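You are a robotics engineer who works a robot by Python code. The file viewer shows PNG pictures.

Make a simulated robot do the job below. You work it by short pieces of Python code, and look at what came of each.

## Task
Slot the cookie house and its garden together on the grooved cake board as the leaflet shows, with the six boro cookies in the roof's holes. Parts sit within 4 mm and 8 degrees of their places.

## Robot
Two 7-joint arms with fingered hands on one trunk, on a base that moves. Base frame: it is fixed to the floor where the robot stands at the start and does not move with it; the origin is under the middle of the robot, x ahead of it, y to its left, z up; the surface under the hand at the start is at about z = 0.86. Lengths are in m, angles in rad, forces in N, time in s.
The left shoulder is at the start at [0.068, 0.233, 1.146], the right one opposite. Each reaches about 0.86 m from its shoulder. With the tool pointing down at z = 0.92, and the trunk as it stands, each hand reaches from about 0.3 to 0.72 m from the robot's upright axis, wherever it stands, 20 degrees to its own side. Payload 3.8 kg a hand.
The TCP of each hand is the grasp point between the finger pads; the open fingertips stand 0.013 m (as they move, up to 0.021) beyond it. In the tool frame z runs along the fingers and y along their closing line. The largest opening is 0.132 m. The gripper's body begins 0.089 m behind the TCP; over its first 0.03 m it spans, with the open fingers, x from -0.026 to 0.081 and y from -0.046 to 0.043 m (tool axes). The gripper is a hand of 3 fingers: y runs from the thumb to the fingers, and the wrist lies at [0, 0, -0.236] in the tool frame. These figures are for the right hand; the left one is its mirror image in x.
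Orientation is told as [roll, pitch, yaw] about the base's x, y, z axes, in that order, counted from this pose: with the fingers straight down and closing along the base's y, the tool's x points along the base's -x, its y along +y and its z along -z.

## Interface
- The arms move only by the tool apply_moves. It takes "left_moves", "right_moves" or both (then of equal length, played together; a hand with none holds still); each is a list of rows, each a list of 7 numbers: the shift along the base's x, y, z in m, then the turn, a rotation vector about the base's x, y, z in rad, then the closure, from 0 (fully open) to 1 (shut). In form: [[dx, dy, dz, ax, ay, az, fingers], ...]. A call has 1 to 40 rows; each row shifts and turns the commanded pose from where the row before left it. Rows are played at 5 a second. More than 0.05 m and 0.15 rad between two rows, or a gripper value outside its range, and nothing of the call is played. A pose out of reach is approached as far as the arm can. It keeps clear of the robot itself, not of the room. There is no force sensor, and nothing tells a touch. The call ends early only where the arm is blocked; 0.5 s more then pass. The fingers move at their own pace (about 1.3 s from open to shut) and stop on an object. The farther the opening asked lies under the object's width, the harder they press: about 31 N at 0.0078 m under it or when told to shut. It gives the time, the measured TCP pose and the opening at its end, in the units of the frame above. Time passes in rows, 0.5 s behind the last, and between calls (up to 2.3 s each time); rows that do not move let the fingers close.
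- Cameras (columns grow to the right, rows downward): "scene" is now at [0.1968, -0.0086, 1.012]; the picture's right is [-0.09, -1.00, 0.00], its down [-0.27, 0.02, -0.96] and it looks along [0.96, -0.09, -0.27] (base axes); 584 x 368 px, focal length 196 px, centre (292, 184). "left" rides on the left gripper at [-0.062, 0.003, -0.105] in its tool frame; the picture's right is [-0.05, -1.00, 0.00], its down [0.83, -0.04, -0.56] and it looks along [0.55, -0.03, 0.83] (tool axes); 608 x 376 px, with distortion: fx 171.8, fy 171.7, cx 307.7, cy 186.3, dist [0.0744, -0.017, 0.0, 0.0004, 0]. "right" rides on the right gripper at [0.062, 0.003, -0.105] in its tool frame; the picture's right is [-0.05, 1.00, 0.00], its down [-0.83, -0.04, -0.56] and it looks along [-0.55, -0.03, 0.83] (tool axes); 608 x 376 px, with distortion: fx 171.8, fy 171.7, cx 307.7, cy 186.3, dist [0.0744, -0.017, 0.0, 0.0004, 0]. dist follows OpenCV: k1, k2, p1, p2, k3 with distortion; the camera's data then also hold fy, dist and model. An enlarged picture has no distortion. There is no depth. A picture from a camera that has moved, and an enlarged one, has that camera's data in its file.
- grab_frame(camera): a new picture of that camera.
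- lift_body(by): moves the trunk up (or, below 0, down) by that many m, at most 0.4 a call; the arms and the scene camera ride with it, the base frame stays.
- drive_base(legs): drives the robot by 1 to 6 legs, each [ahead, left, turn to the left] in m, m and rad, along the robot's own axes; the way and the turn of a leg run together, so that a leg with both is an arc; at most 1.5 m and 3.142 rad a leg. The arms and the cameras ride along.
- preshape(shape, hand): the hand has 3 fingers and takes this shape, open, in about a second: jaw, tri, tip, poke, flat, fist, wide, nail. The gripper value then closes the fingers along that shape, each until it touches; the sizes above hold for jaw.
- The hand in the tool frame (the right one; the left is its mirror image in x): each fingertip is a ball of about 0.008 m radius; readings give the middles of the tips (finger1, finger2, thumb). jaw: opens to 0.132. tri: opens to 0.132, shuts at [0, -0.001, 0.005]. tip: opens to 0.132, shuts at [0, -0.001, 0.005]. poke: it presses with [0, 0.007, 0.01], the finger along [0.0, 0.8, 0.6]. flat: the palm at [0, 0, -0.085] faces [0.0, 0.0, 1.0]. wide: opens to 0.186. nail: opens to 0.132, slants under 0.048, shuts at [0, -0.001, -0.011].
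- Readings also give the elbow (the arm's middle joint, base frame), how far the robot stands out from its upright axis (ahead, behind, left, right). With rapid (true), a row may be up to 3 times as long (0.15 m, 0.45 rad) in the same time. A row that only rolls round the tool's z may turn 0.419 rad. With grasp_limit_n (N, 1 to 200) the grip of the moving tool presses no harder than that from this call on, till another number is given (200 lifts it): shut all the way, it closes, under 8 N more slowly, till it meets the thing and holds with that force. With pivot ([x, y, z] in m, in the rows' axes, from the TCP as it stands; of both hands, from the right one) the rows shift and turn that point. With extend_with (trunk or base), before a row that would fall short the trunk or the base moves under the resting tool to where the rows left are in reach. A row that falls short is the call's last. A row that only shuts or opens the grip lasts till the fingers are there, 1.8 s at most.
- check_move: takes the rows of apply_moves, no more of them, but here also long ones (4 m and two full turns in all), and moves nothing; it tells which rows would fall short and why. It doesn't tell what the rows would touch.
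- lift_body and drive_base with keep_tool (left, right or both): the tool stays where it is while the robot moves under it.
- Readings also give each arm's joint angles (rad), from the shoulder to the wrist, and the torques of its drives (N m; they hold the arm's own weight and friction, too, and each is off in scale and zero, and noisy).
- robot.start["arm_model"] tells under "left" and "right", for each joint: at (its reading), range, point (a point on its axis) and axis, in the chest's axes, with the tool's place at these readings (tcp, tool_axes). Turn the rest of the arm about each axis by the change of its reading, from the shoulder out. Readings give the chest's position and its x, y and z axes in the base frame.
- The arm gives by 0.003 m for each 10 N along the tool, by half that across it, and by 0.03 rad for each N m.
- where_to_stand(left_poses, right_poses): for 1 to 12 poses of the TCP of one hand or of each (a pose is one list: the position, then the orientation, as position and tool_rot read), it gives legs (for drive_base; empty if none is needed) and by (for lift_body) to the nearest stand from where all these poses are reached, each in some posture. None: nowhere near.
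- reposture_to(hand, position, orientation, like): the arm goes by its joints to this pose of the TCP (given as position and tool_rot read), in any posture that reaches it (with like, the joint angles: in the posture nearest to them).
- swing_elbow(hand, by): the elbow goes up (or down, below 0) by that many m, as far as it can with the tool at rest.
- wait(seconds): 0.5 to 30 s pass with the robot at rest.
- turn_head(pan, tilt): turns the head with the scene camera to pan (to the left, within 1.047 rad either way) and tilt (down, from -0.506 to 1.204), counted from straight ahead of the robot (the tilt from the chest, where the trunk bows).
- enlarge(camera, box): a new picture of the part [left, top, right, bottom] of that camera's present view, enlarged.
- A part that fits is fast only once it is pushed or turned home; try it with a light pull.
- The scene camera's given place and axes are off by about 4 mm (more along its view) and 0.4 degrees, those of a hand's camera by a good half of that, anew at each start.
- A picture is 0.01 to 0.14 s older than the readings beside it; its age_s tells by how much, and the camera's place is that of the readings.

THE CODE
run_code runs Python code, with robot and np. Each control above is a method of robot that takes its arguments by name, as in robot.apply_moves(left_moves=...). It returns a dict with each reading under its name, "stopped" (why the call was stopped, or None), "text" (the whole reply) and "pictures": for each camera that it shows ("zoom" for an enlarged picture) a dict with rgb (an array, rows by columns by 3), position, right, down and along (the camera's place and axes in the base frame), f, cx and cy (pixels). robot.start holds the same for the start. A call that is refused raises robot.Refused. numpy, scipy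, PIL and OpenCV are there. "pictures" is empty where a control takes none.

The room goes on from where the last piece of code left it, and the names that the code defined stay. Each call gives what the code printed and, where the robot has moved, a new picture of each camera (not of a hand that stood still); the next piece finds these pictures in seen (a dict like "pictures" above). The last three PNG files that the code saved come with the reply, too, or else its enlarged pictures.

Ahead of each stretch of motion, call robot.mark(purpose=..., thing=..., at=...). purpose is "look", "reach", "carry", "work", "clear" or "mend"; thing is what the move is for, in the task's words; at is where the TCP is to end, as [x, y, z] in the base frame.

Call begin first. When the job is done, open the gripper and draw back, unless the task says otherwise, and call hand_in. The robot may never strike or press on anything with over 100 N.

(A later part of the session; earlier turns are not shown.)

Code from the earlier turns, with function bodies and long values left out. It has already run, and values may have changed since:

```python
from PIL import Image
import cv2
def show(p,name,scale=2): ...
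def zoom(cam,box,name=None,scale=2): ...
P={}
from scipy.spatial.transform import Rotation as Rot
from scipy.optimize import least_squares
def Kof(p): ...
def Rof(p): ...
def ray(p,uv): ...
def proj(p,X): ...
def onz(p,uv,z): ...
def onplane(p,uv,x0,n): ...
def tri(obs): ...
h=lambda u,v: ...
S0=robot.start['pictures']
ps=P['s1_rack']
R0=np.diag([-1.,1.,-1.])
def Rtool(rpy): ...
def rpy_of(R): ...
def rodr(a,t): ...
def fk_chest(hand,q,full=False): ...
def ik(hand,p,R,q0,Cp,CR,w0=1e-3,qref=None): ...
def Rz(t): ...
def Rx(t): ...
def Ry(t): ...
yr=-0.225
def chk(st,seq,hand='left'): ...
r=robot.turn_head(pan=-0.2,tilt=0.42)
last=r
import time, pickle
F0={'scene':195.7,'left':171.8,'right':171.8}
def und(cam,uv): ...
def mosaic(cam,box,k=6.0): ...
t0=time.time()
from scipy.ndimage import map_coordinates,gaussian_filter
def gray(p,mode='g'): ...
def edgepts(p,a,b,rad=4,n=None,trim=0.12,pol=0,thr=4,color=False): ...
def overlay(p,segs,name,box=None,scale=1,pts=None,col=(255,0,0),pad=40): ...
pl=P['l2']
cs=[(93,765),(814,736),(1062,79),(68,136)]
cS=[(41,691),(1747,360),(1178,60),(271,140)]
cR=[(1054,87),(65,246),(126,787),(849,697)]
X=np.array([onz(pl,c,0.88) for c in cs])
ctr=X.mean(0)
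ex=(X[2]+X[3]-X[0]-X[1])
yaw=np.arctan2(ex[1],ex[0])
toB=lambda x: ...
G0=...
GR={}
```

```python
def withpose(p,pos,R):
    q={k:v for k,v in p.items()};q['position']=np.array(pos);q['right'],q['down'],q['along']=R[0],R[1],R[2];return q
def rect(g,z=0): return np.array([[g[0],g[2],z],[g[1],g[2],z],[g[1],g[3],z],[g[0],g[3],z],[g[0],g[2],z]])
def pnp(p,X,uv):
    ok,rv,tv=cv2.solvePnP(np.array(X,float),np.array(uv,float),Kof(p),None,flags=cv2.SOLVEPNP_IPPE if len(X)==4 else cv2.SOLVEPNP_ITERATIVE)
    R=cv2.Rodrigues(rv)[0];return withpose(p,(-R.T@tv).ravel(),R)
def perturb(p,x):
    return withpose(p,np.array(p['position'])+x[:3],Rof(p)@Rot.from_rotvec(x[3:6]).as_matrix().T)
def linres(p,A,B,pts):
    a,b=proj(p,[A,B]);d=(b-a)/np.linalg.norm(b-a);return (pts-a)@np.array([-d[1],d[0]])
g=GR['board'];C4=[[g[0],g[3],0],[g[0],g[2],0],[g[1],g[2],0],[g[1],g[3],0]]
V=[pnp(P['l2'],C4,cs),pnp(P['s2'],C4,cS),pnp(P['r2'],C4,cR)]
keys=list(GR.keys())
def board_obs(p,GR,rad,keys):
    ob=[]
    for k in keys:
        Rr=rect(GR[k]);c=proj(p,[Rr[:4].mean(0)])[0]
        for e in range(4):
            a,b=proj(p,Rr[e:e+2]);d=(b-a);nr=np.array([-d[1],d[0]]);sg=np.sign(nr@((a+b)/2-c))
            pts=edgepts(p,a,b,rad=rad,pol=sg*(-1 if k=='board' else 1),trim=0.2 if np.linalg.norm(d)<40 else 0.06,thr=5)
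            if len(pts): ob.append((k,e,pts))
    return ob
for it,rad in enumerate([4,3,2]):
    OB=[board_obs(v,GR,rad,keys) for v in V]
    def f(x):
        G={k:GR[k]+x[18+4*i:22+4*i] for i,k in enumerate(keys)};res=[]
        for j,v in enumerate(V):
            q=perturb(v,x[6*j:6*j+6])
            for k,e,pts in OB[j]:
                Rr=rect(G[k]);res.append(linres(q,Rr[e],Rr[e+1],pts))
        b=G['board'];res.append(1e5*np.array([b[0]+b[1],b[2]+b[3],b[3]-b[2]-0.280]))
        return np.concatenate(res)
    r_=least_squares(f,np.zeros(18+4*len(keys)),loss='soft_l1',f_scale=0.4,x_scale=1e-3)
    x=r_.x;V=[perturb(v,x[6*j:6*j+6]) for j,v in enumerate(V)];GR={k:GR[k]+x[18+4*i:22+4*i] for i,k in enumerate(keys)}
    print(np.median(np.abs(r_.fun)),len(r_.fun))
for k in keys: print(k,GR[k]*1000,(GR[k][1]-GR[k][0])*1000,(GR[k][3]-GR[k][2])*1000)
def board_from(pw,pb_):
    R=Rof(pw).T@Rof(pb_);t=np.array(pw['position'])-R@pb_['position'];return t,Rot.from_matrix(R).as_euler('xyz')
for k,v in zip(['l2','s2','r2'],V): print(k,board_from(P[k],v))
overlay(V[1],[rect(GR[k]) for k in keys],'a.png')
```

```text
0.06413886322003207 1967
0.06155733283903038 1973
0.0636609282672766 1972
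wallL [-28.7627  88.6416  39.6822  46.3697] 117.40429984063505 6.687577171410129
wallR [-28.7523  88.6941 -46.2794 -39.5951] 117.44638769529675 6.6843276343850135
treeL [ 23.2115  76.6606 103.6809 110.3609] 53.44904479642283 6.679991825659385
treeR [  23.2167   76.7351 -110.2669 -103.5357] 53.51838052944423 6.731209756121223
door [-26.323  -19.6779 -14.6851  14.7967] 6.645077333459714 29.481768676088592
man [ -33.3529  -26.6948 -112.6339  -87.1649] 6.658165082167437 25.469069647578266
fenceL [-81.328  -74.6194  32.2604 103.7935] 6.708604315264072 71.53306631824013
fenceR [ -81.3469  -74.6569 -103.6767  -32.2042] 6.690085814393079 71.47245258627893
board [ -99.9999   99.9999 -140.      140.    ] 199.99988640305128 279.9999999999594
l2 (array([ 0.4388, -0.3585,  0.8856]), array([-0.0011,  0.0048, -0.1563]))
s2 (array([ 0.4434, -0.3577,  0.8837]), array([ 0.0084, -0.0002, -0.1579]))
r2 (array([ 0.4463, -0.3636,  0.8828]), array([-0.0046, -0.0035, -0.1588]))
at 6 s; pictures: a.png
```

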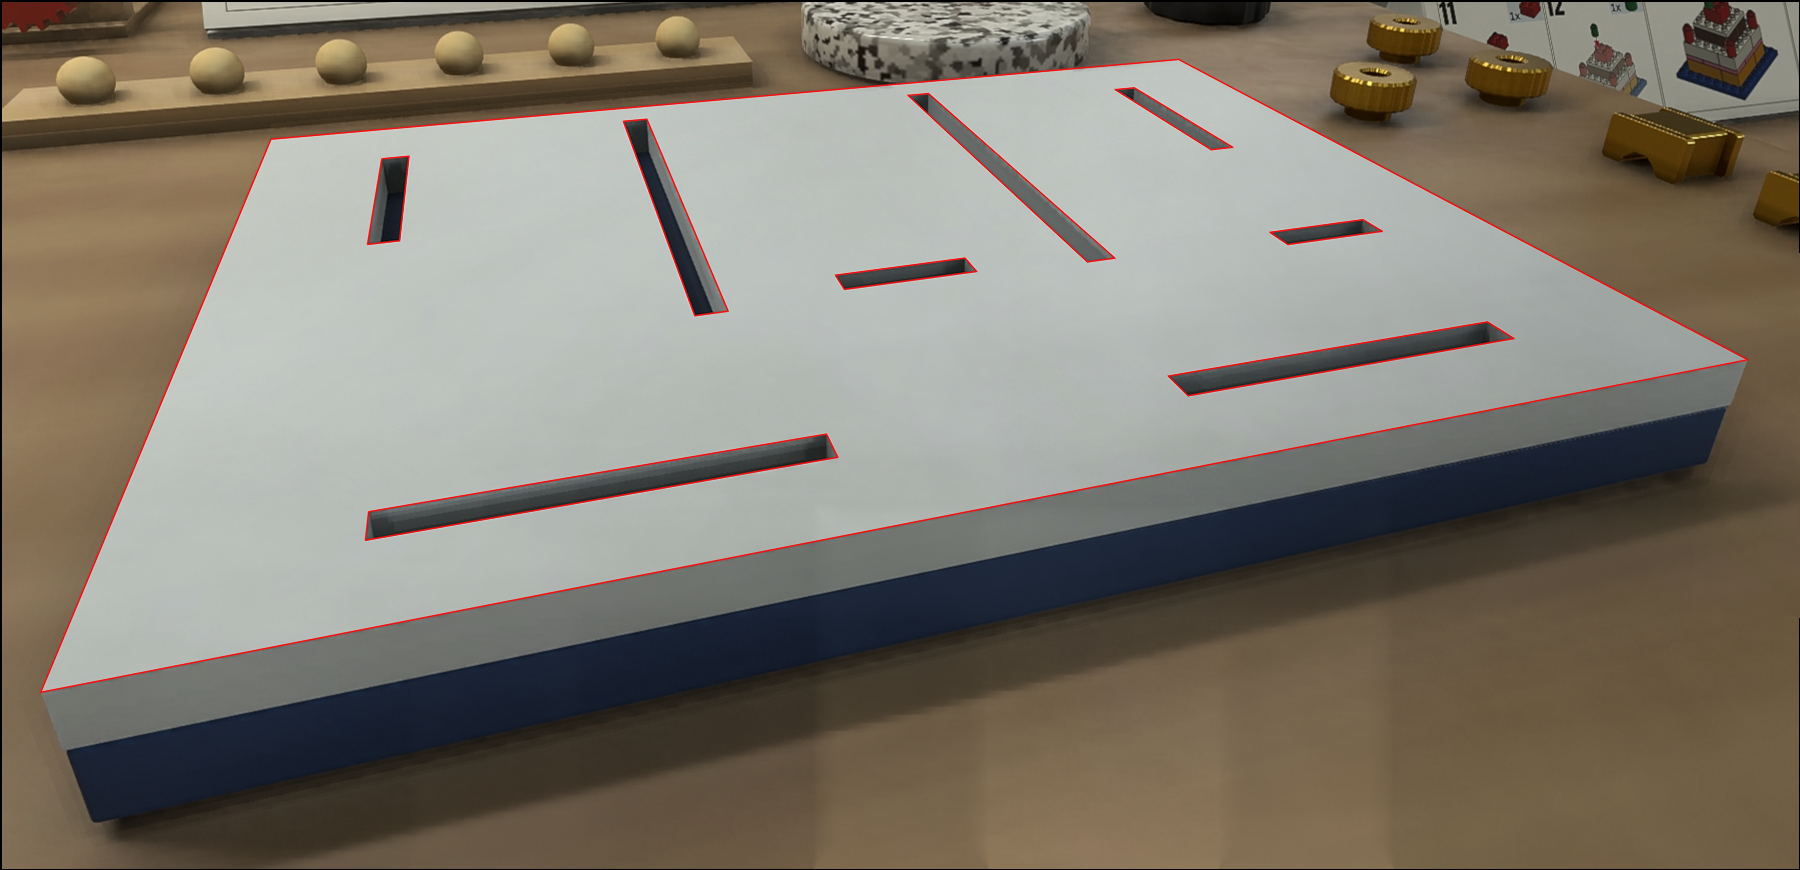

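```python
GRv={'wallL':(30,43,117.5,0),'wallR':(30,-43,117.5,0),'treeL':(50,107,53.5,0),'treeR':(50,-107,53.5,0),'door':(-23,0,29.5,1),'man':(-30,-100,25.5,1),'fenceL':(-78,68,71.5,1),'fenceR':(-78,-68,71.5,1)}
def Rs(v): return Rot.from_rotvec([v[3],v[4],0]).as_matrix()@Rz(v[5])@R0
def vec_of(p,R,yaw_near,g):
    z=R[:,2];ax=np.cross([0,0,-1.],z);sn=np.linalg.norm(ax);ang=np.arctan2(sn,-z[2]);tv=ax/sn*ang if sn>1e-12 else np.zeros(3)
    M=Rot.from_rotvec(tv).as_matrix().T@R@R0.T;yw=np.arctan2(M[1,0],M[0,0]);yw+=2*np.pi*np.round((yaw_near-yw)/(2*np.pi))
    return np.array([*p,tv[0],tv[1],yw,g])
CMD={hd:vec_of(last[hd+'_position'],Rtool(last[hd+'_tool_rot']),-0.25,0.) for hd in('left','right')}
def G(w): return float(np.clip(1-w/0.132,0,1))
def plan(v0,wps,blend=0.05,vmax=0.045,wmax=0.14,vend=0.012,vstart=0.015,acc=0.015):
    W=[np.array(v0,float)]+[np.array(w,float) for w in wps]
    dist=lambda a,b:max(np.linalg.norm(b[:3]-a[:3]),np.linalg.norm(b[3:6]-a[3:6])*vmax/wmax)
    D=[W[0]]
    def line(a,b):
        n=max(2,int(dist(a,b)/0.001));D.extend(a+(b-a)*t for t in np.linspace(0,1,n+1)[1:])
    for i in range(1,len(W)-1):
        bl=blend[i-1] if hasattr(blend,'__len__') else blend
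        a,b,c=W[i-1],W[i],W[i+1]
        la=max(np.linalg.norm(b[:3]-a[:3]),1e-6);lc=max(np.linalg.norm(c[:3]-b[:3]),1e-6)
        A=b+(a-b)*min(0.5,bl/la);C=b+(c-b)*min(0.5,bl/lc)
        line(D[-1],A);D.extend((1-t)**2*A+2*t*(1-t)*b+t*t*C for t in np.linspace(0,1,40)[1:])
    line(D[-1],W[-1]);D=np.array(D)
    ds=np.array([dist(a,b) for a,b in zip(D[:-1],D[1:])])+1e-9;S=np.r_[0,np.cumsum(ds)];Sm=(S[1:]+S[:-1])/2
    v=np.minimum(vmax,np.minimum(np.sqrt(vstart**2+2*acc*Sm),np.sqrt(vend**2+2*acc*0.6*(S[-1]-Sm))))
    T=np.r_[0,np.cumsum(ds/v)]
    return D,T
def sample(D,T,n):
    tt=np.linspace(0,T[-1],n+1);return np.stack([np.interp(tt,T,D[:,k]) for k in range(7)],1)
def rows_of(Q):
    return [[*map(float,b[:3]-a[:3]),*map(float,Rot.from_matrix(Rs(b)@Rs(a).T).as_rotvec()),float(np.clip(b[6],0,1))] for a,b in zip(Q[:-1],Q[1:])]
LOG=[]
def brief(r,hands=('left',)):
    print('t',r['time_s'],'stopped',r['stopped'])
    for hd in hands:
        m=vec_of(r[hd+'_position'],Rtool(r[hd+'_tool_rot']),CMD[hd][5],r[hd+'_width'])
        print(hd,'meas',m,'err mm/mrad',((m-CMD[hd])[:6]*1000).round(1),'q',r[hd+'_joint angles'])
def go(left=None,right=None,check=True,hold=0,dry=False,extra={},**kw):
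    global last
    pl={hd:plan(CMD[hd],w,**kw) for hd,w in(('left',left),('right',right)) if w is not None}
    n=max(1,int(np.ceil(max(T[-1] for D,T in pl.values()))))
    Q={hd:sample(D,T,n) for hd,(D,T) in pl.items()}
    if hold: Q={hd:np.vstack([q]+[q[-1:]]*hold) for hd,q in Q.items()};n+=hold
    RW={hd:rows_of(q) for hd,q in Q.items()}
    if check or dry:
        if n<=40: cr=RW
        else:
            idx=np.unique(np.linspace(0,n,41).round().astype(int));cr={hd:rows_of(q[idx]) for hd,q in Q.items()}
        t=robot.check_move(**{hd+'_moves':w for hd,w in cr.items()})['text']
        if dry or 'every row is in reach' not in t:
            print(n,'rows;',t);return None
    i=0
    while i<n:
        m=min(40,n-i) if n-i<=40 else int(np.ceil((n-i)/np.ceil((n-i)/40)))
        r=robot.apply_moves(**{hd+'_moves':w[i:i+m] for hd,w in RW.items()},**extra);i+=m;last=r
        for hd in Q: CMD[hd]=Q[hd][i].copy()
        LOG.append(({hd:CMD[hd].copy() for hd in CMD},{a:b for a,b in r.items() if a!='pictures'}))
        if r['stopped'] or 'short' in r['text']:
            print('!!',r['text']);break
    print(n,'rows',end='; ');brief(r,tuple(Q));return r
BW=np.array([0.442,-0.360,0.884]);yb=-0.157
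def B2W(x): return BW+Rz(yb)@np.array(x,float)
# near side wall: coarse centre from the first pictures
pa=P['s1_b'];n_r=Rz(yr)@[0,1,0]
w0=np.array([0.4081,0.2786,0.9284]);print(onplane(pa,h(643,8),w0-0.003*n_r,n_r),onplane(pa,h(90,114),w0-0.003*n_r,n_r))
wc=w0+Rz(yr)@[0.058,0,0];print(wc)
L1=[wc[0],wc[1],1.075,0,0,yr+np.pi,G(0.024)]
tv=0.26*(Rz(yb)@[1,0,0]);R1=[*B2W([0.02,-0.31,0.14]),tv[0],tv[1],yb+np.pi/2,0]
print(Rs(R1)[:,2])
go(left=[L1],right=[R1],dry=True)
```

```text
[0.5162 0.2508 0.9279] [0.4057 0.2761 0.9289]
[0.4646 0.2657 0.9284]
[ 0.0402  0.2539 -0.9664]
25 rows; every row is in reach
left fingertips at the last pose, as now bent (base frame): [[0.436, 0.197, 1.07], [0.459, 0.191, 1.069], [0.481, 0.339, 1.071]]
right fingertips at the last pose, as now bent (base frame): [[0.338, -0.668, 1.015], [0.342, -0.645, 1.021], [0.487, -0.681, 1.019]]
at 6 s; pictures: scene
```

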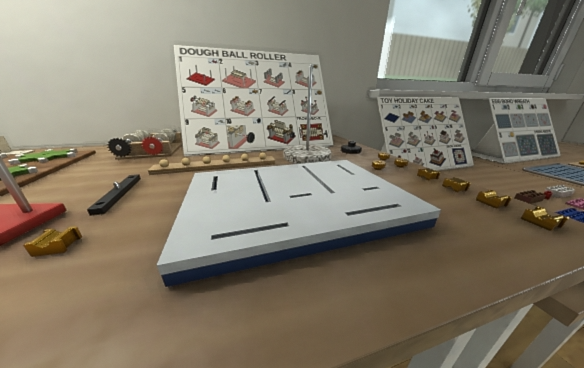

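```python
robot.mark(purpose='reach',thing='first side wall',at=[float(x) for x in L1[:3]])
r=go(left=[L1],right=[R1],check=False)
print(r['text'])
```

```text
25 rows; t 11.1 stopped None
left meas [ 0.4637  0.2649  1.0754 -0.001   0.0002  2.914   0.0237] err mm/mrad [-0.9 -0.8  0.4 -1.   0.2 -2.6] q [2.098, 2.244, -1.452, 1.88, -1.25, 1.855, 1.721]
right meas [ 0.4137 -0.67    1.0225  0.2567 -0.0411  1.4081  0.132 ] err mm/mrad [ 0.4 -0.7 -1.5 -0.1 -0.5 -5.7] q [1.417, 1.559, -0.759, 1.553, 1.941, -1.73, -2.793]
time_s: 11.1
left_position: [0.4637, 0.2649, 1.0754]
left_tool_rot: [0.001, 0.0, 2.914]
left_width: 0.0237
left_shape: jaw
left_fingertips: [[-0.0127, 0.0206, 0.0048], [0.0117, 0.0199, 0.0051], [-0.0008, -0.0196, 0.0037]]
left_joint angles: [2.098, 2.244, -1.452, 1.88, -1.25, 1.855, 1.721]
left_joint torques: [-0.02, -1.43, 6.41, -0.54, 0.03, 0.0, 0.25]
left_elbow: [0.1938, 0.3425, 1.2208]
right_position: [0.4137, -0.67, 1.0225]
right_tool_rot: [0.001, -0.26, 1.408]
right_width: 0.132
right_shape: jaw
right_fingertips: [[0.0117, 0.0741, 0.0052], [-0.0107, 0.0741, 0.0045], [0.0002, -0.0755, 0.0034]]
right_joint angles: [1.417, 1.559, -0.759, 1.553, 1.941, -1.73, -2.793]
right_joint torques: [10.61, 10.28, 7.54, 1.01, 0.25, 0.03, 0.0]
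right_elbow: [0.1143, -0.7406, 1.1739]
left joints allow a turn about the tool's z of: [4.712, -1.222]
right joints allow a turn about the tool's z of: [5.76, -0.175]
trunk travel left (down, up): [-0.425, 0.057]
robot x, y, heading: [0.0409, -0.1792, -0.254]
stands out: [0.568, 0.28, 0.615, 0.586]
chest position: [0.0645, -0.1861, 1.1278]
chest axes: [[0.91, -0.2365, -0.3405], [0.2516, 0.9678, 0.0], [0.3295, -0.0857, 0.9402]]
head pan, tilt: [-0.199, 0.419]
at 11 s; pictures: scene, right, left
```

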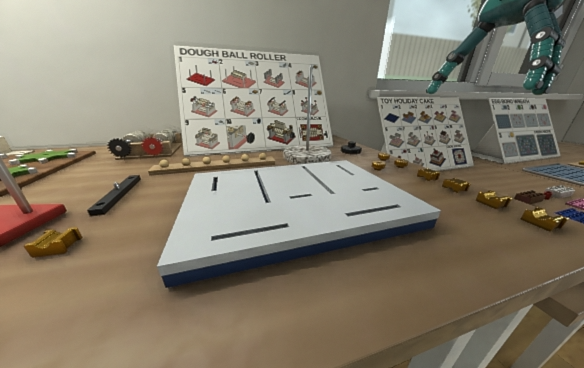

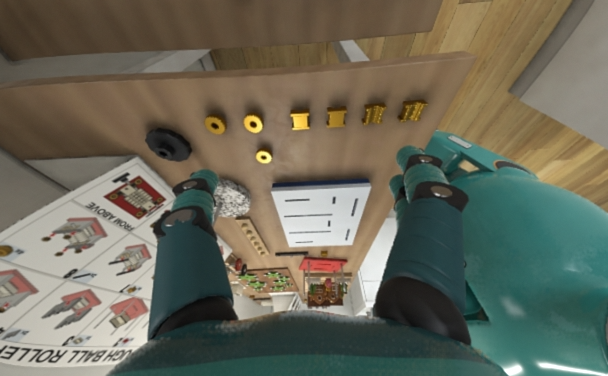

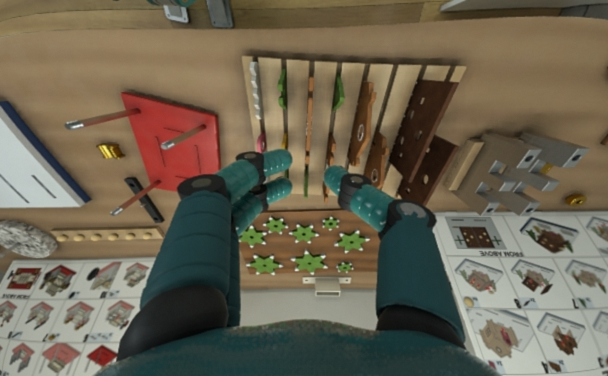

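```python
P['l3_leaf']=mosaic('left',[435,200,608,376])
P['l3']=mosaic('left',[235,45,475,235])
P['r3']=mosaic('right',[262,170,382,256])
pl=P['l3_leaf'];print(pl['rgb'].shape,P['l3']['rgb'].shape)
Image.fromarray(pl['rgb'][::-1,::-1]).save('a.png');show(P['l3'],'b.png',1);show(P['r3'],'c.png',1.5)
```

```text
(1039, 1060, 3) (1113, 1401, 3)
at 11 s; pictures: a.png, b.png, c.png
```

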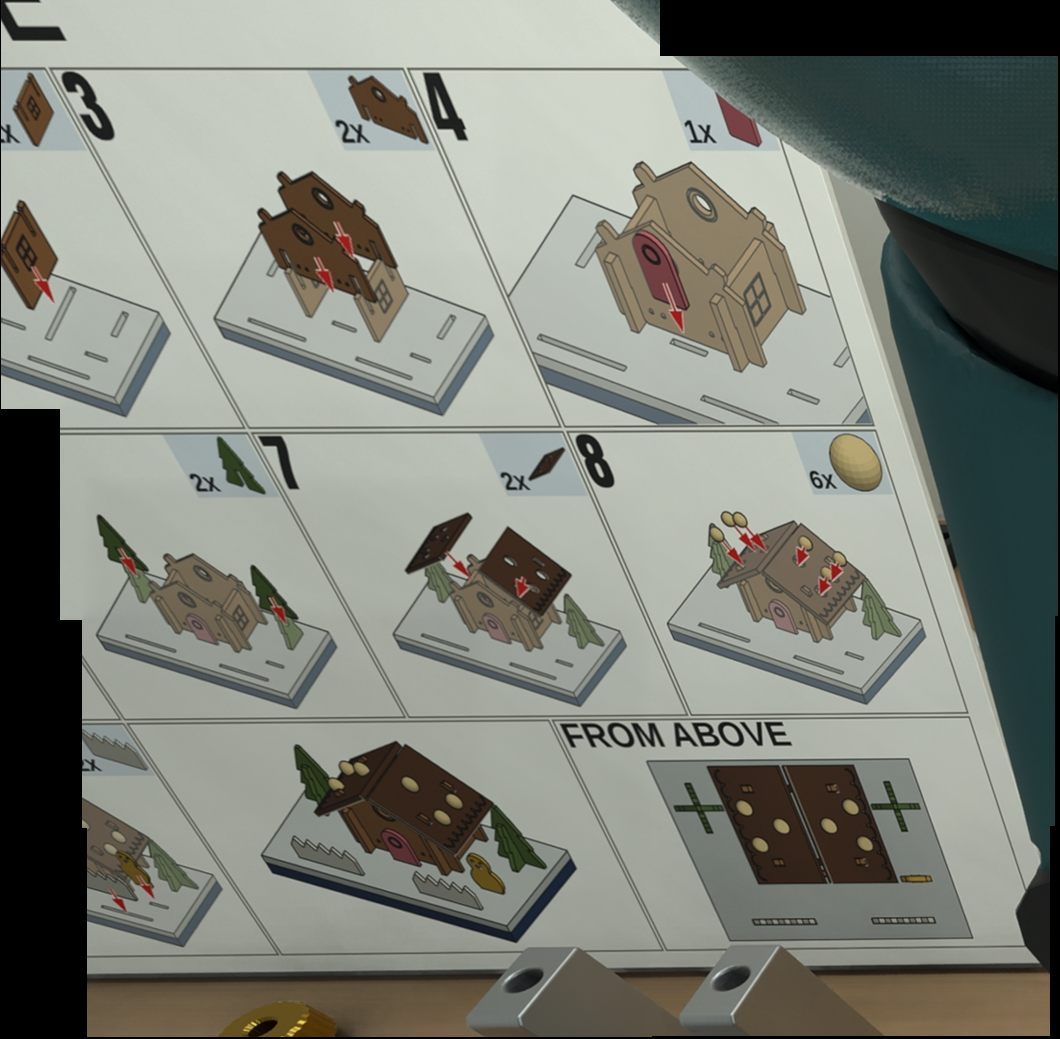

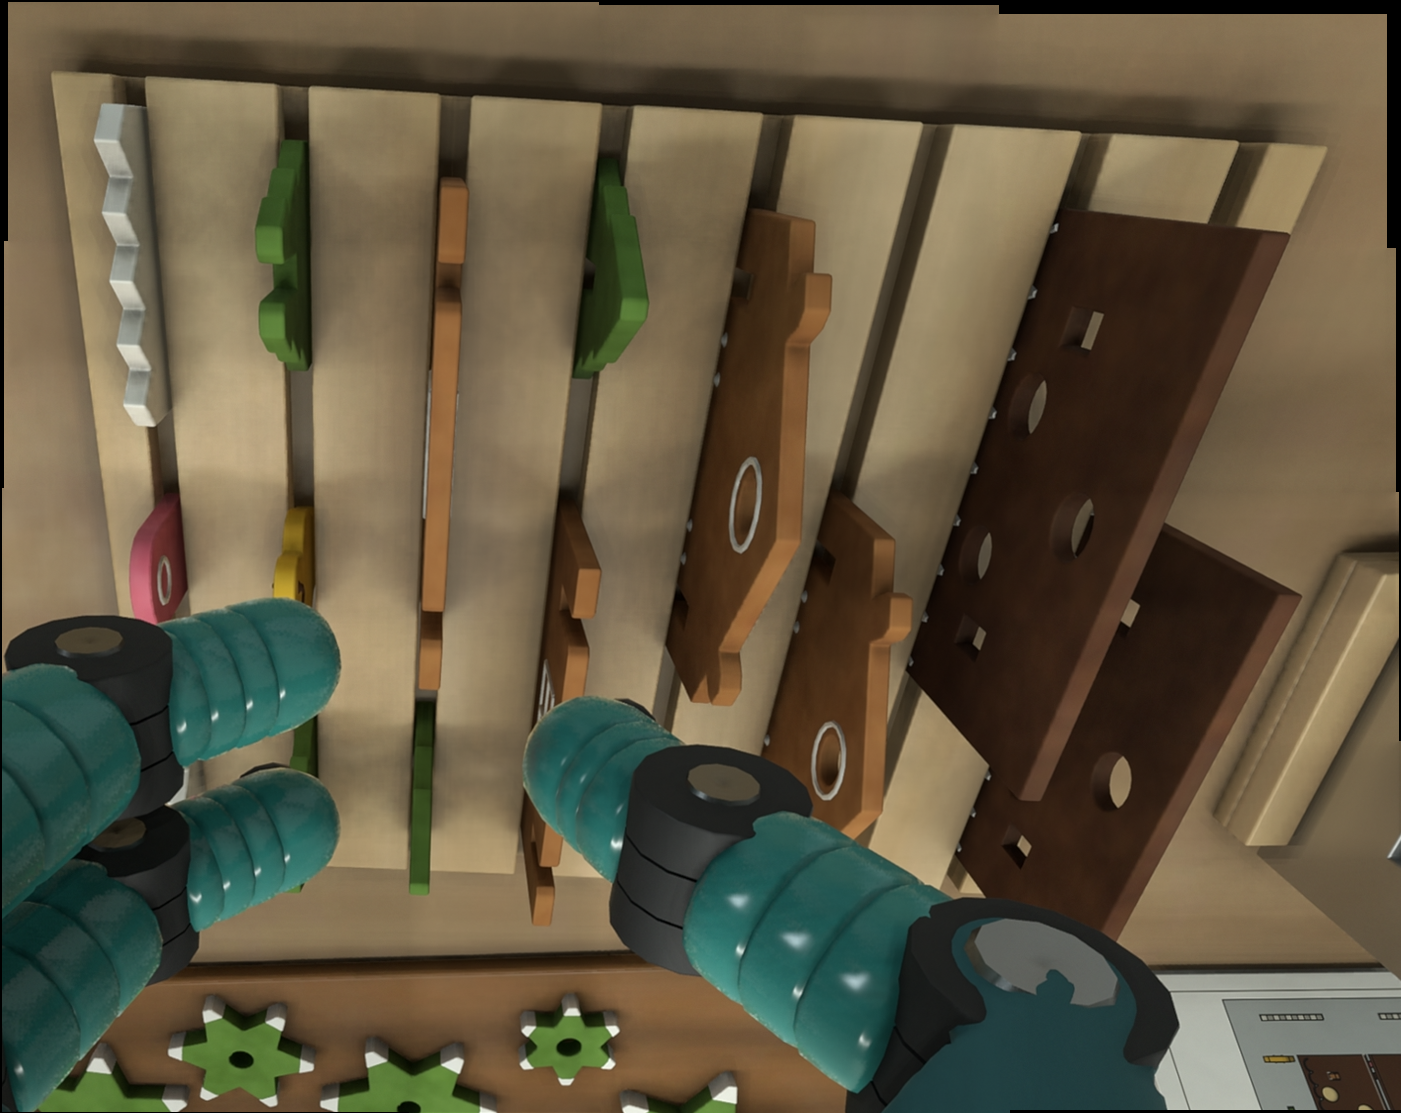

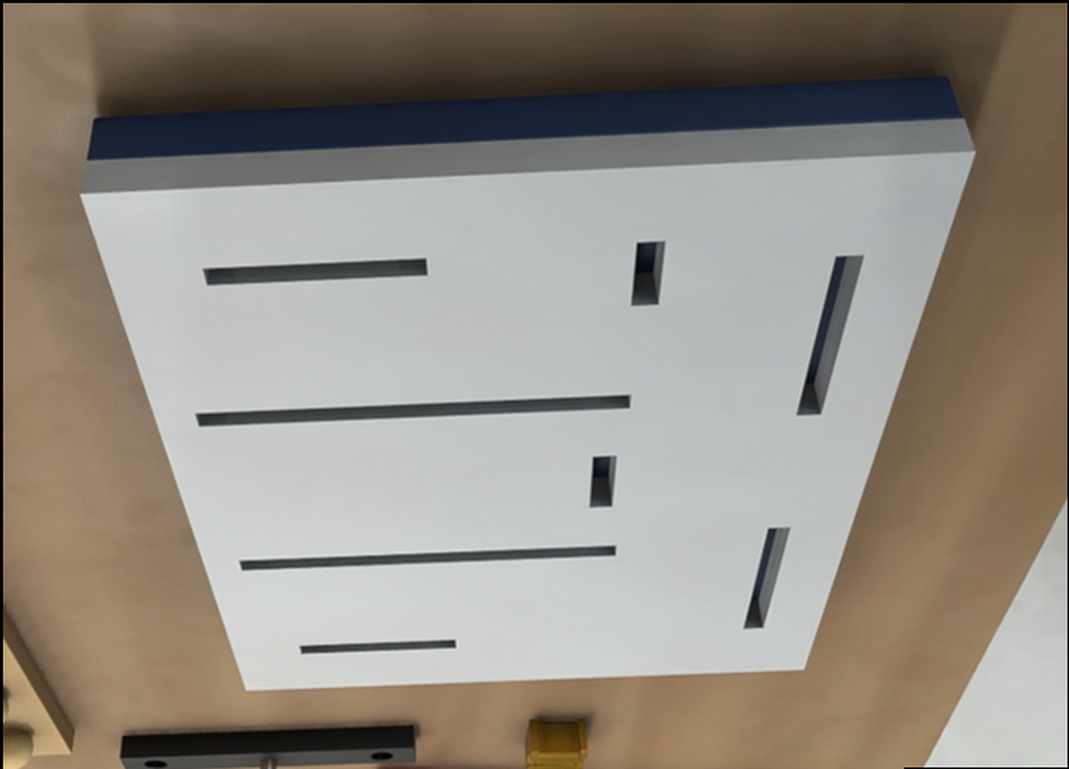

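```python
im=P['l3_leaf']['rgb'][::-1,::-1].copy()
src=np.float32([[252,434],[875,431],[968,714],[408,716]]);dst=np.float32([[0,0],[2,0],[2,1],[0,1]])
def rectp(x0,y0,x1,y1,sc,name):
    Hm=cv2.getPerspectiveTransform(src,(dst-np.float32([x0,y0]))*np.float32([sc,sc*0.85]))
    Image.fromarray(cv2.warpPerspective(im,Hm,(int((x1-x0)*sc),int((y1-y0)*sc*0.85)),flags=cv2.INTER_CUBIC)).save(name)
rectp(-1.4,1,2.05,2.1,520,'a.png');rectp(-1,0,2.05,1,580,'b.png');rectp(0,-1,2.05,0,750,'c.png')
```

```text
at 11 s; pictures: a.png, b.png, c.png
```

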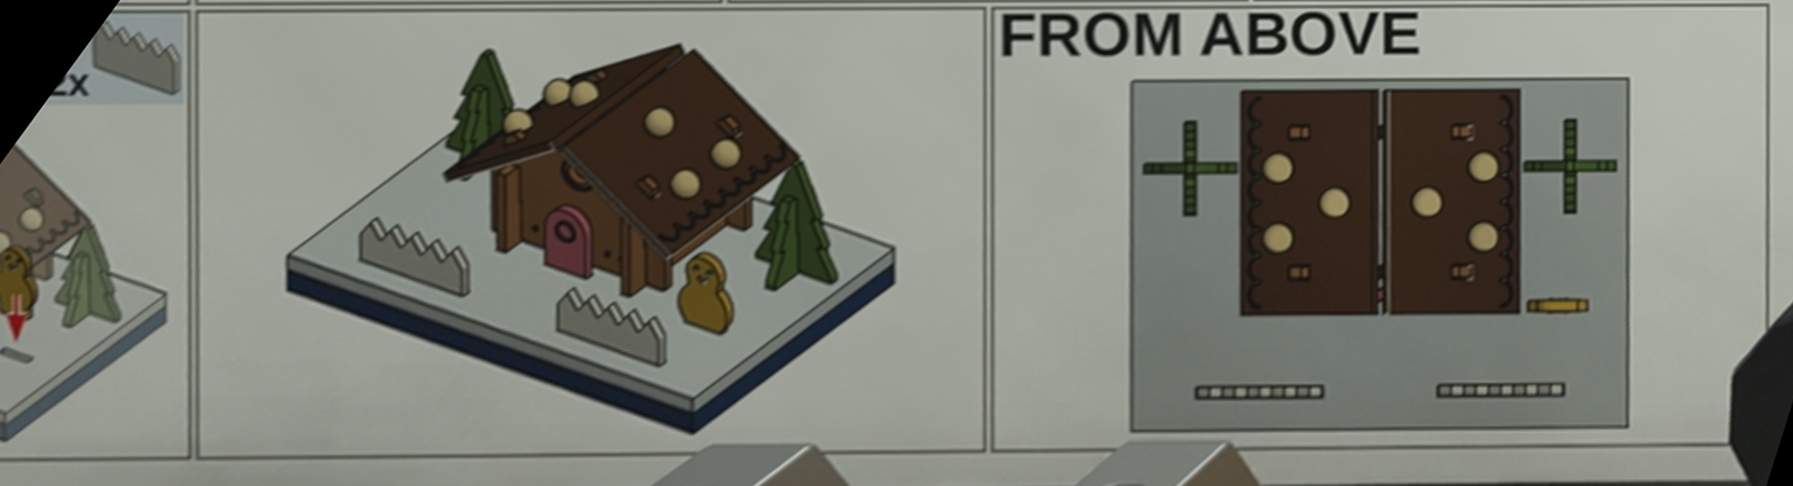

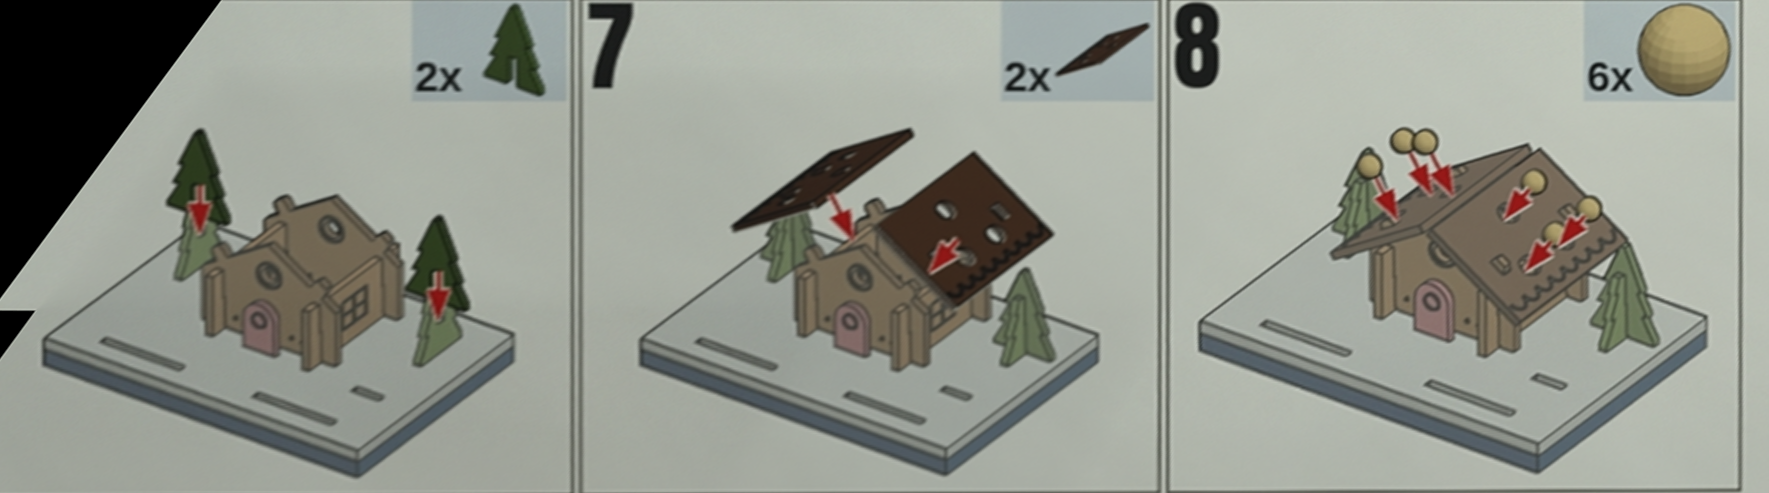

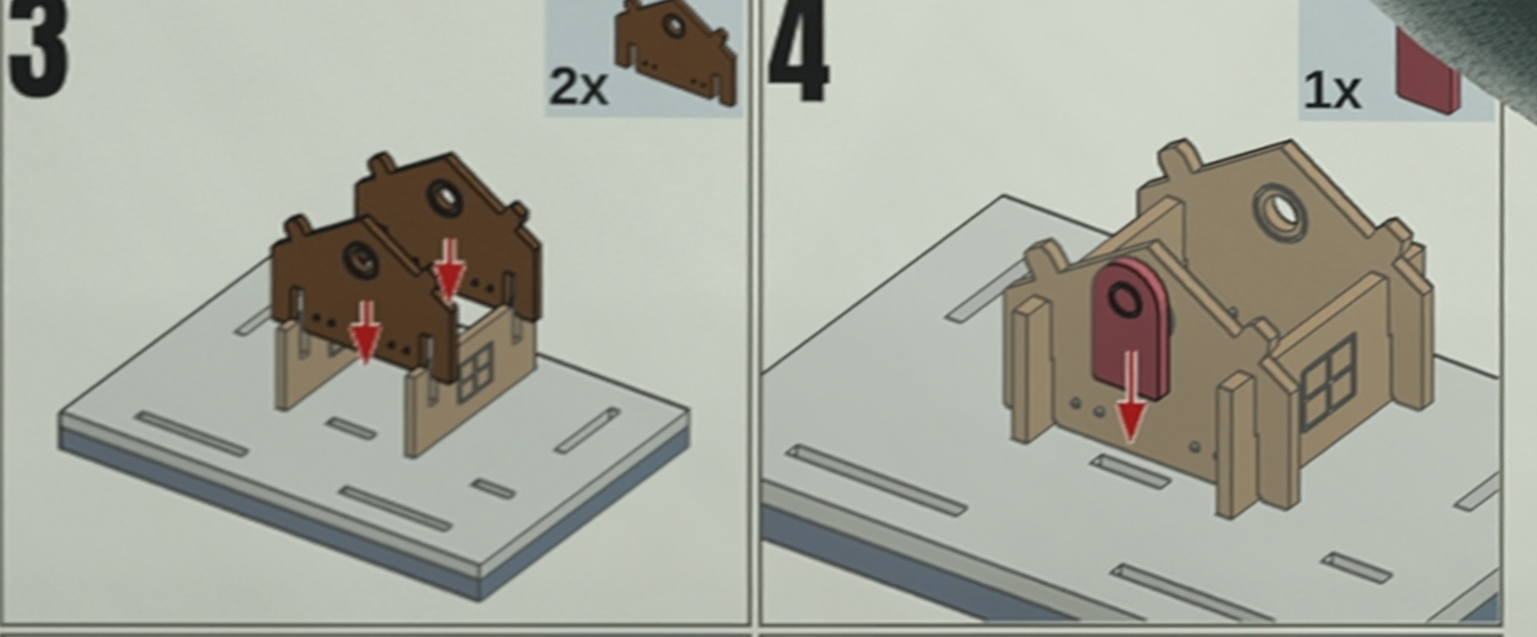

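```python
GR={}
for k,(x,y,L,o) in GRv.items():
    a,b=(L/2,3.35) if o==0 else (3.35,L/2);GR[k]=np.array([x-a,x+a,y-b,y+b])/1000
GR['board']=np.array([-0.1,0.1,-0.14,0.14])
P['l3_board']=mosaic('left',[0,95,100,215])
P['l3_f']=mosaic('left',[130,140,480,376],k=3.5)
def toBframe(p,BWp=None,RB=None):
    RB=Rz(yb) if RB is None else RB;BWp=BW if BWp is None else BWp
    return withpose(p,RB.T@(np.array(p['position'])-BWp),Rof(p)@RB)
def fit_board(v,keys=None,rads=(10,5,2.5,2),verbose=True):
    keys=keys or list(GR.keys())
    for rad in rads:
        OB=board_obs(v,GR,rad,keys)
        def f(x):
            q=perturb(v,x);return np.concatenate([linres(q,rect(GR[k])[e],rect(GR[k])[e+1],pts) for k,e,pts in OB]+[x[:3]/0.02,x[3:]/0.05])
        r_=least_squares(f,np.zeros(6),loss='soft_l1',f_scale=max(0.3,rad/8),x_scale=1e-3)
        if rad<=3: r_=least_squares(f,r_.x,loss='cauchy',f_scale=0.3,x_scale=1e-3)
        v=perturb(v,r_.x)
    if verbose: print('board fit: med',np.median(np.abs(r_.fun)).round(3),'inl',(np.abs(r_.fun)<0.4).sum(),'/',len(r_.fun))
    return v
v=toBframe(P['l3_board']);overlay(v,[rect(GR[k]) for k in GR],'a.png',scale=1.3)
vr3=fit_board(toBframe(P['r3'],np.array([0.444,-0.361,0.883])),rads=(16,10,5,2.5,2));overlay(vr3,[rect(GR[k]) for k in GR],'b.png',scale=1.3);print(board_from(P['r3'],vr3))
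show(P['l3_f'],'c.png',1)
```

```text
board fit: med 0.076 inl 551 / 554
(array([ 0.4447, -0.3544,  0.8826]), array([ 0.0019, -0.0016, -0.1584]))
at 11 s; pictures: a.png, b.png, c.png
```

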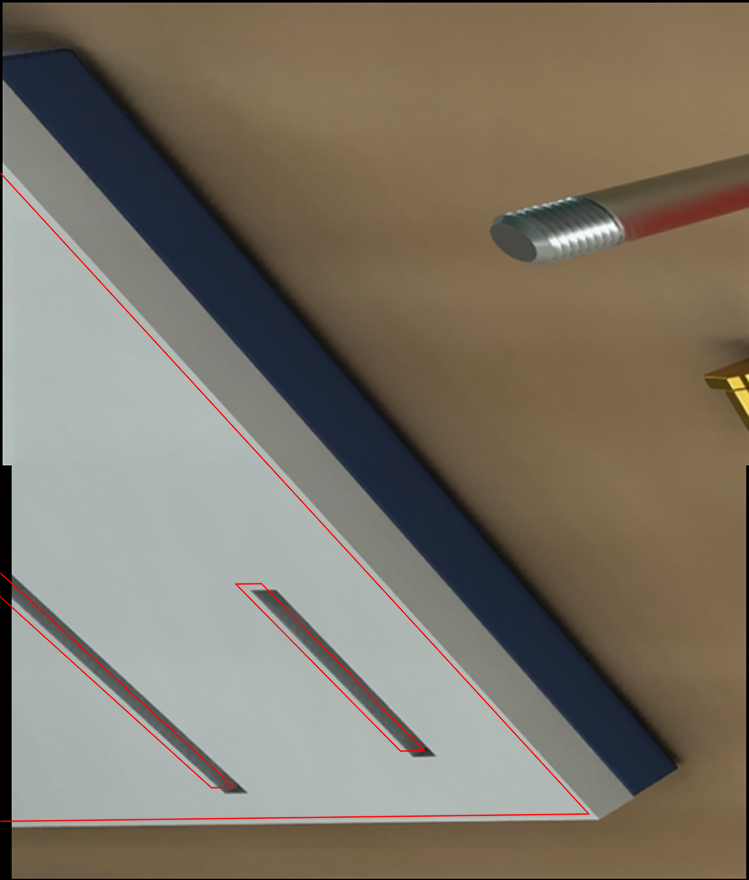

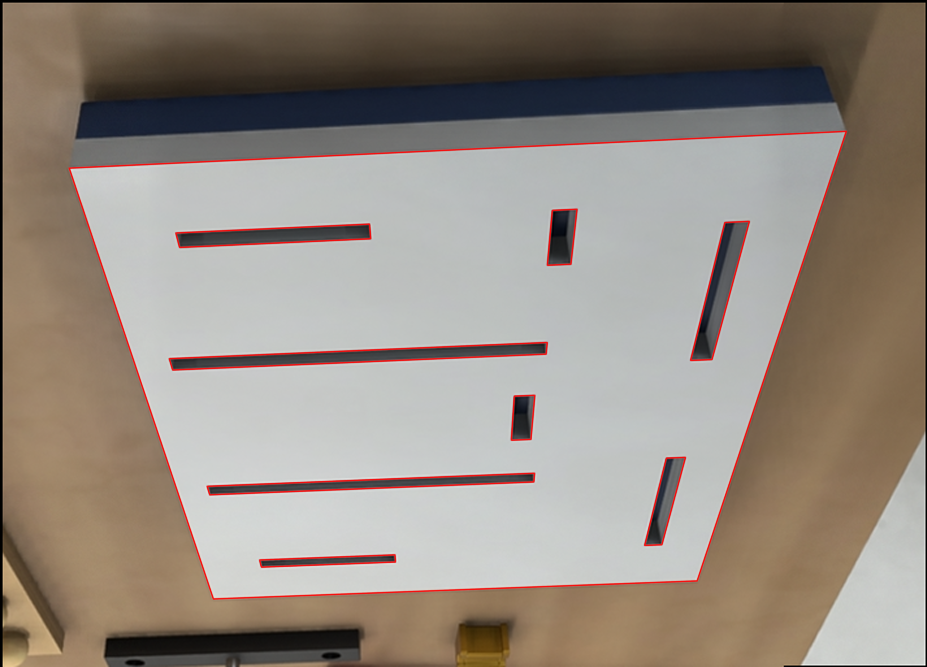

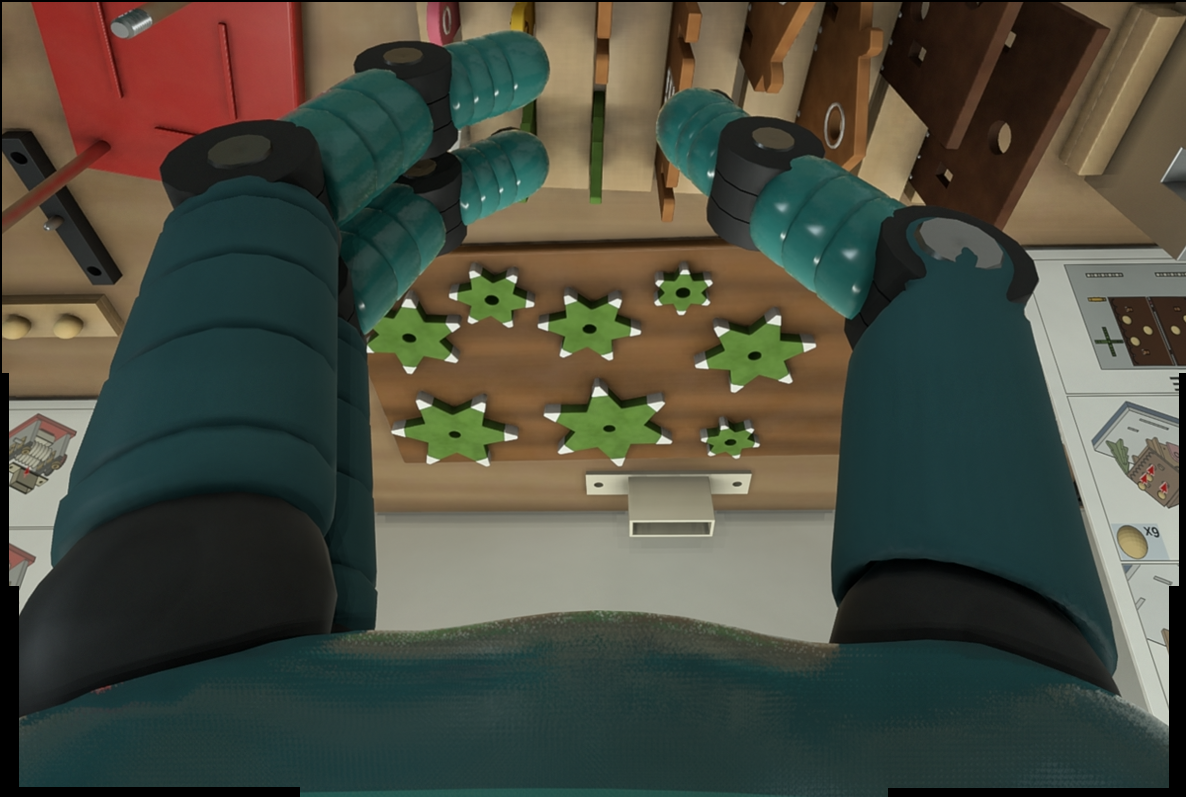

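```python
def toolpose(st,hand='left'): return np.array(st[hand+'_position']),Rtool(st[hand+'_tool_rot'])
def toTool(p,hand='left'):
    t,R=toolpose(p['state'],hand);return toBframe(p,t,R)
for k in['l2','l3','l3_f','l3_board']:
    q=toTool(P[k]);print(k,q['position'],Rof(q).ravel())
q=toTool(P['l3_f'])
for nm,uv,x in[('f1 dip',(402,56),-0.022),('f1 pip',(240,151),-0.0235),('th dip',(774,138),-0.0105),('th pip',(960,243),-0.012),('f2 dip',(420,166),0.002)]:
    print(nm,onplane(q,uv,[x,0,0],[1,0,0]))
tips=np.array(last['left_fingertips'])
def circ(p,c,r,n=40):
    d=np.array(c)-p['position'];d/=np.linalg.norm(d);a=np.cross(d,[0.3,0.2,0.9]);a/=np.linalg.norm(a);b=np.cross(d,a)
    return np.array([c+r*(np.cos(t)*a+np.sin(t)*b) for t in np.linspace(0,2*np.pi,n)])
q=toTool(P['l3']);overlay(q,[circ(q,c,0.008) for c in tips],'a.png',box=[0,550,900,1000],scale=1.5)
vl3=fit_board(toBframe(P['l3_board']),keys=['board','treeL','wallL'],rads=(16,10,5,2.5,2));overlay(vl3,[rect(GR[k]) for k in GR],'b.png',scale=1.3);print(board_from(P['l3_board'],vl3))
```

```text
l2 [-0.0614  0.0054 -0.1042] [-0.0509 -0.9987 -0.0014  0.8304 -0.0415 -0.5557  0.5549 -0.0294  0.8314]
l3 [-0.0634  0.0028 -0.1045] [-0.053  -0.9986  0.0009  0.8297 -0.0446 -0.5564  0.5557 -0.0288  0.8309]
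l3_f [-0.0634  0.0028 -0.1045] [-0.053  -0.9986  0.0009  0.8297 -0.0446 -0.5564  0.5557 -0.0288  0.8309]
l3_board [-0.0634  0.0028 -0.1045] [-0.053  -0.9986  0.0009  0.8297 -0.0446 -0.5564  0.5557 -0.0288  0.8309]
f1 dip [-0.022   0.033  -0.0147]
f1 pip [-0.0235  0.0427 -0.046 ]
th dip [-0.0105 -0.0297 -0.0157]
th pip [-0.012  -0.048  -0.0435]
f2 dip [ 0.002   0.0338 -0.011 ]
board fit: med 0.065 inl 180 / 180
(array([ 0.4444, -0.3578,  0.8838]), array([ 0.0028, -0.0043, -0.1545]))
at 11 s; pictures: a.png, b.png
```

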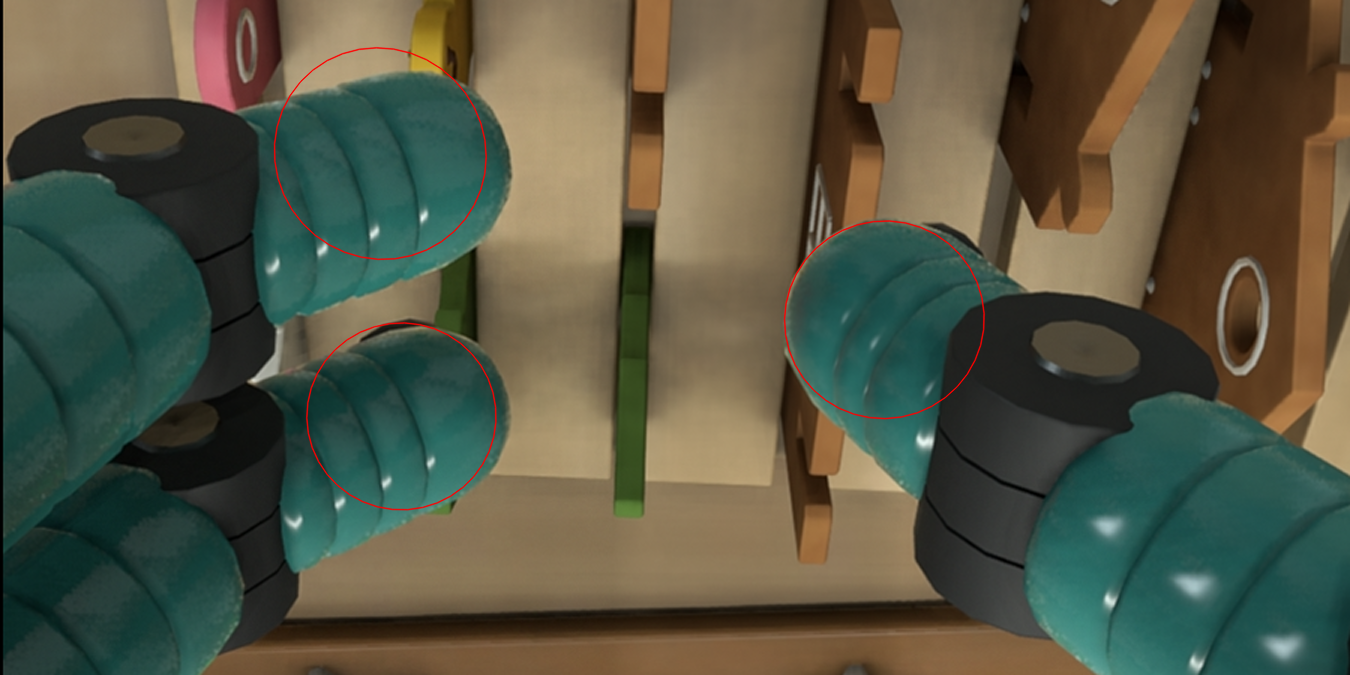

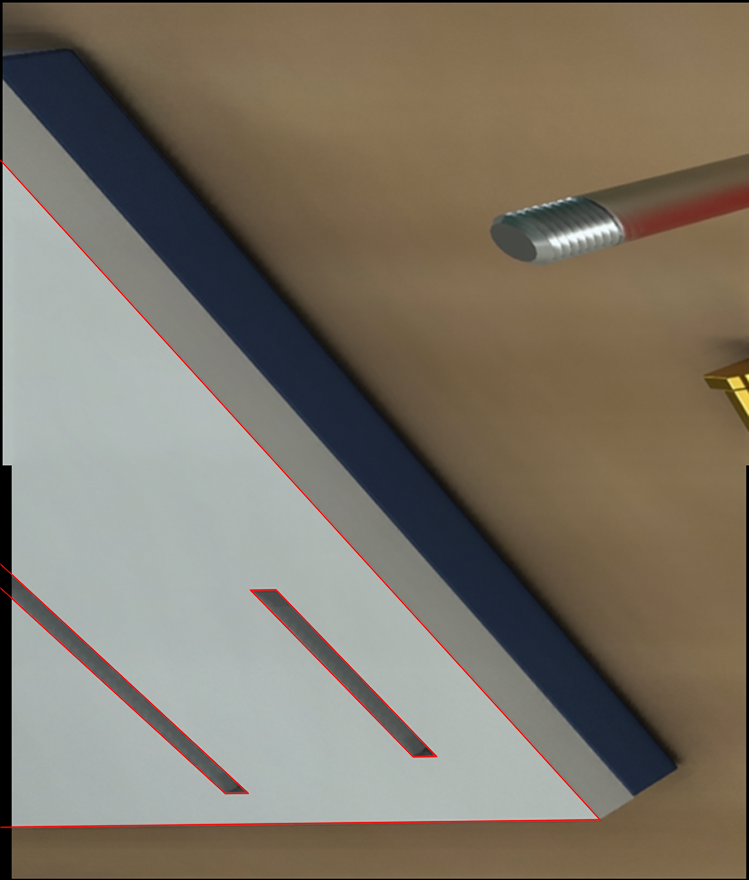

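```python
HE=[('left',P['l2']['state'],V[0],1.0),('left',P['l3_board']['state'],vl3,1.5),('right',P['r2']['state'],V[2],1.0),('right',P['r3']['state'],vr3,1.0)]
M0={}
for hd,ks in(('left',['l2','l3']),('right',['r2','r3'])):
    qs=[toTool(P[k],hd) for k in ks]+[toTool({**S0[hd],'state':robot.start},hd)]
    M0[hd]=(np.mean([q['position'] for q in qs],0),Rot.from_matrix([Rof(q) for q in qs]).mean().as_matrix())
    print(hd,M0[hd][0],[q['position'] for q in qs])
def solve_he(verbose=True):
    global MT,BW,yb,RBW
    def unpack(x):
        M={hd:(M0[hd][0]+x[6*i:6*i+3],M0[hd][1]@Rot.from_rotvec(x[6*i+3:6*i+6]).as_matrix().T) for i,hd in enumerate(('left','right'))}
        return M,x[12:15],Rot.from_rotvec([x[16],x[17],0]).as_matrix()@Rz(x[15])
    def f(x):
        M,bw,RB=unpack(x);res=[]
        for hd,st,v,w in HE:
            t,R=toolpose(st,hd)
            Rc=Rof(v)@RB.T;pc=bw+RB@v['position']
            Rv=Rc.T@M[hd][1];tv=pc-Rv@M[hd][0]
            res+= [(tv-t)/(0.0006*w),Rot.from_matrix(Rv@R.T).as_rotvec()/(0.0015*w)]
        res+=[x[0:3]/0.002,x[3:6]/0.004,x[6:9]/0.002,x[9:12]/0.004,x[16:18]/0.0005]
        return np.concatenate(res)
    r_=least_squares(f,np.r_[np.zeros(12),BW,yb,0,0],x_scale=1e-3,loss='soft_l1',f_scale=2)
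    MT,BW,RBW=unpack(r_.x);yb=r_.x[15]
    if verbose:
        print('mount d',r_.x[:12]*1000,'board',BW,yb,r_.x[16:]);n=len(HE)
        print((r_.fun[:6*n].reshape(n,6)*np.array([.6,.6,.6,1.5,1.5,1.5])*np.array([o[3] for o in HE])[:,None]).round(1)[-verbose*1 if verbose is not True else 0:])
solve_he()
def camT(p): return withpose(p,MT[p['cam']][0],MT[p['cam']][1])
def camW(p):
    hd=p['cam'];t,R=toolpose(p['state'],hd);return withpose(p,t+R@MT[hd][0],MT[hd][1]@R.T)
q=camW(P['l3'])
print('corner',tri([(q,(52,72)),(ps,h(565,602))]),tri([(q,(1327,147)),(ps,h(37,263))]))
print('apex',tri([(q,(790,543)),(ps,h(393,100))]),'tree',tri([(q,(635,308)),(ps,h(350,179))]),'roof',tri([(q,(1275,232)),(ps,h(125,86))]))
for z in(0.878,0.88,0.882):
    X=np.array([onz(q,uv,z) for uv in[(52,72),(112,74),(146,76),(277,85),(310,87),(439,95),(472,97),(601,104),(633,106),(761,113),(793,115),(921,123),(953,125),(1080,132),(1112,134),(1239,141),(1270,143),(1327,147)]])
    print(z,np.linalg.norm(X-X[0],axis=1)*1000,np.arctan2(*(X[-1]-X[0])[:2]))
```

```text
left [-0.0627  0.0043 -0.1044] [array([-0.0614,  0.0054, -0.1042]), array([-0.0634,  0.0028, -0.1045]), array([-0.0631,  0.0047, -0.1046])]
right [ 0.0621  0.0039 -0.1037] [array([ 0.0618,  0.0032, -0.1045]), array([ 0.0624,  0.0046, -0.1033]), array([ 0.0622,  0.0039, -0.1032])]
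mount d [-0.3944  0.2314  0.6449 -1.0821 -3.863   1.0127  3.4668  1.0582 -2.7394 -2.6699  3.4214 -3.063 ] board [ 0.4419 -0.3591  0.8845] -0.156064703819759 [0.0001 0.0001]
[[ 0.   0.4 -0.2 -1.1 -0.4 -0.2]
 [-0.   0.9  0.3 -2.8  0.   0.2]
 [ 0.2 -0.1 -0.5  1.6  0.3  0.3]
 [-0.3 -0.7  0.5  0.1 -1.1 -0.1]]
corner (array([0.3714, 0.1897, 0.8785]), [0.0016, 0.0016]) (array([0.4403, 0.4905, 0.8775]), [0.0012, 0.0012])
apex (array([0.4879, 0.3413, 0.9529]), [0.0018, 0.0018]) tree (array([0.4367, 0.3126, 0.9382]), [0.0016, 0.0016]) roof (array([0.4429, 0.4303, 0.9539]), [0.0011, 0.0011])
0.878 [  0.      14.1426  22.1461  53.0995  60.9346  91.6883  99.5875 130.5692 138.2902 169.2581 177.04   208.2973 216.1443 247.342  255.2511 286.6802 294.4091
 308.6891] 0.2243259547715632
0.88 [  0.      14.0487  21.9991  52.7469  60.53    91.0795  98.9263 129.7021 137.3719 168.1342 175.8644 206.9142 214.709  245.6996 253.5561 284.7765 292.4541
 306.6393] 0.22432595477156322
0.882 [  0.      13.9548  21.852   52.3943  60.1254  90.4707  98.265  128.8351 136.4536 167.0102 174.6888 205.531  213.2738 244.0571 251.8612 282.8729 290.4991
 304.5895] 0.22432595477156317
at 11 s; pictures: none, as the robot has not moved
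```

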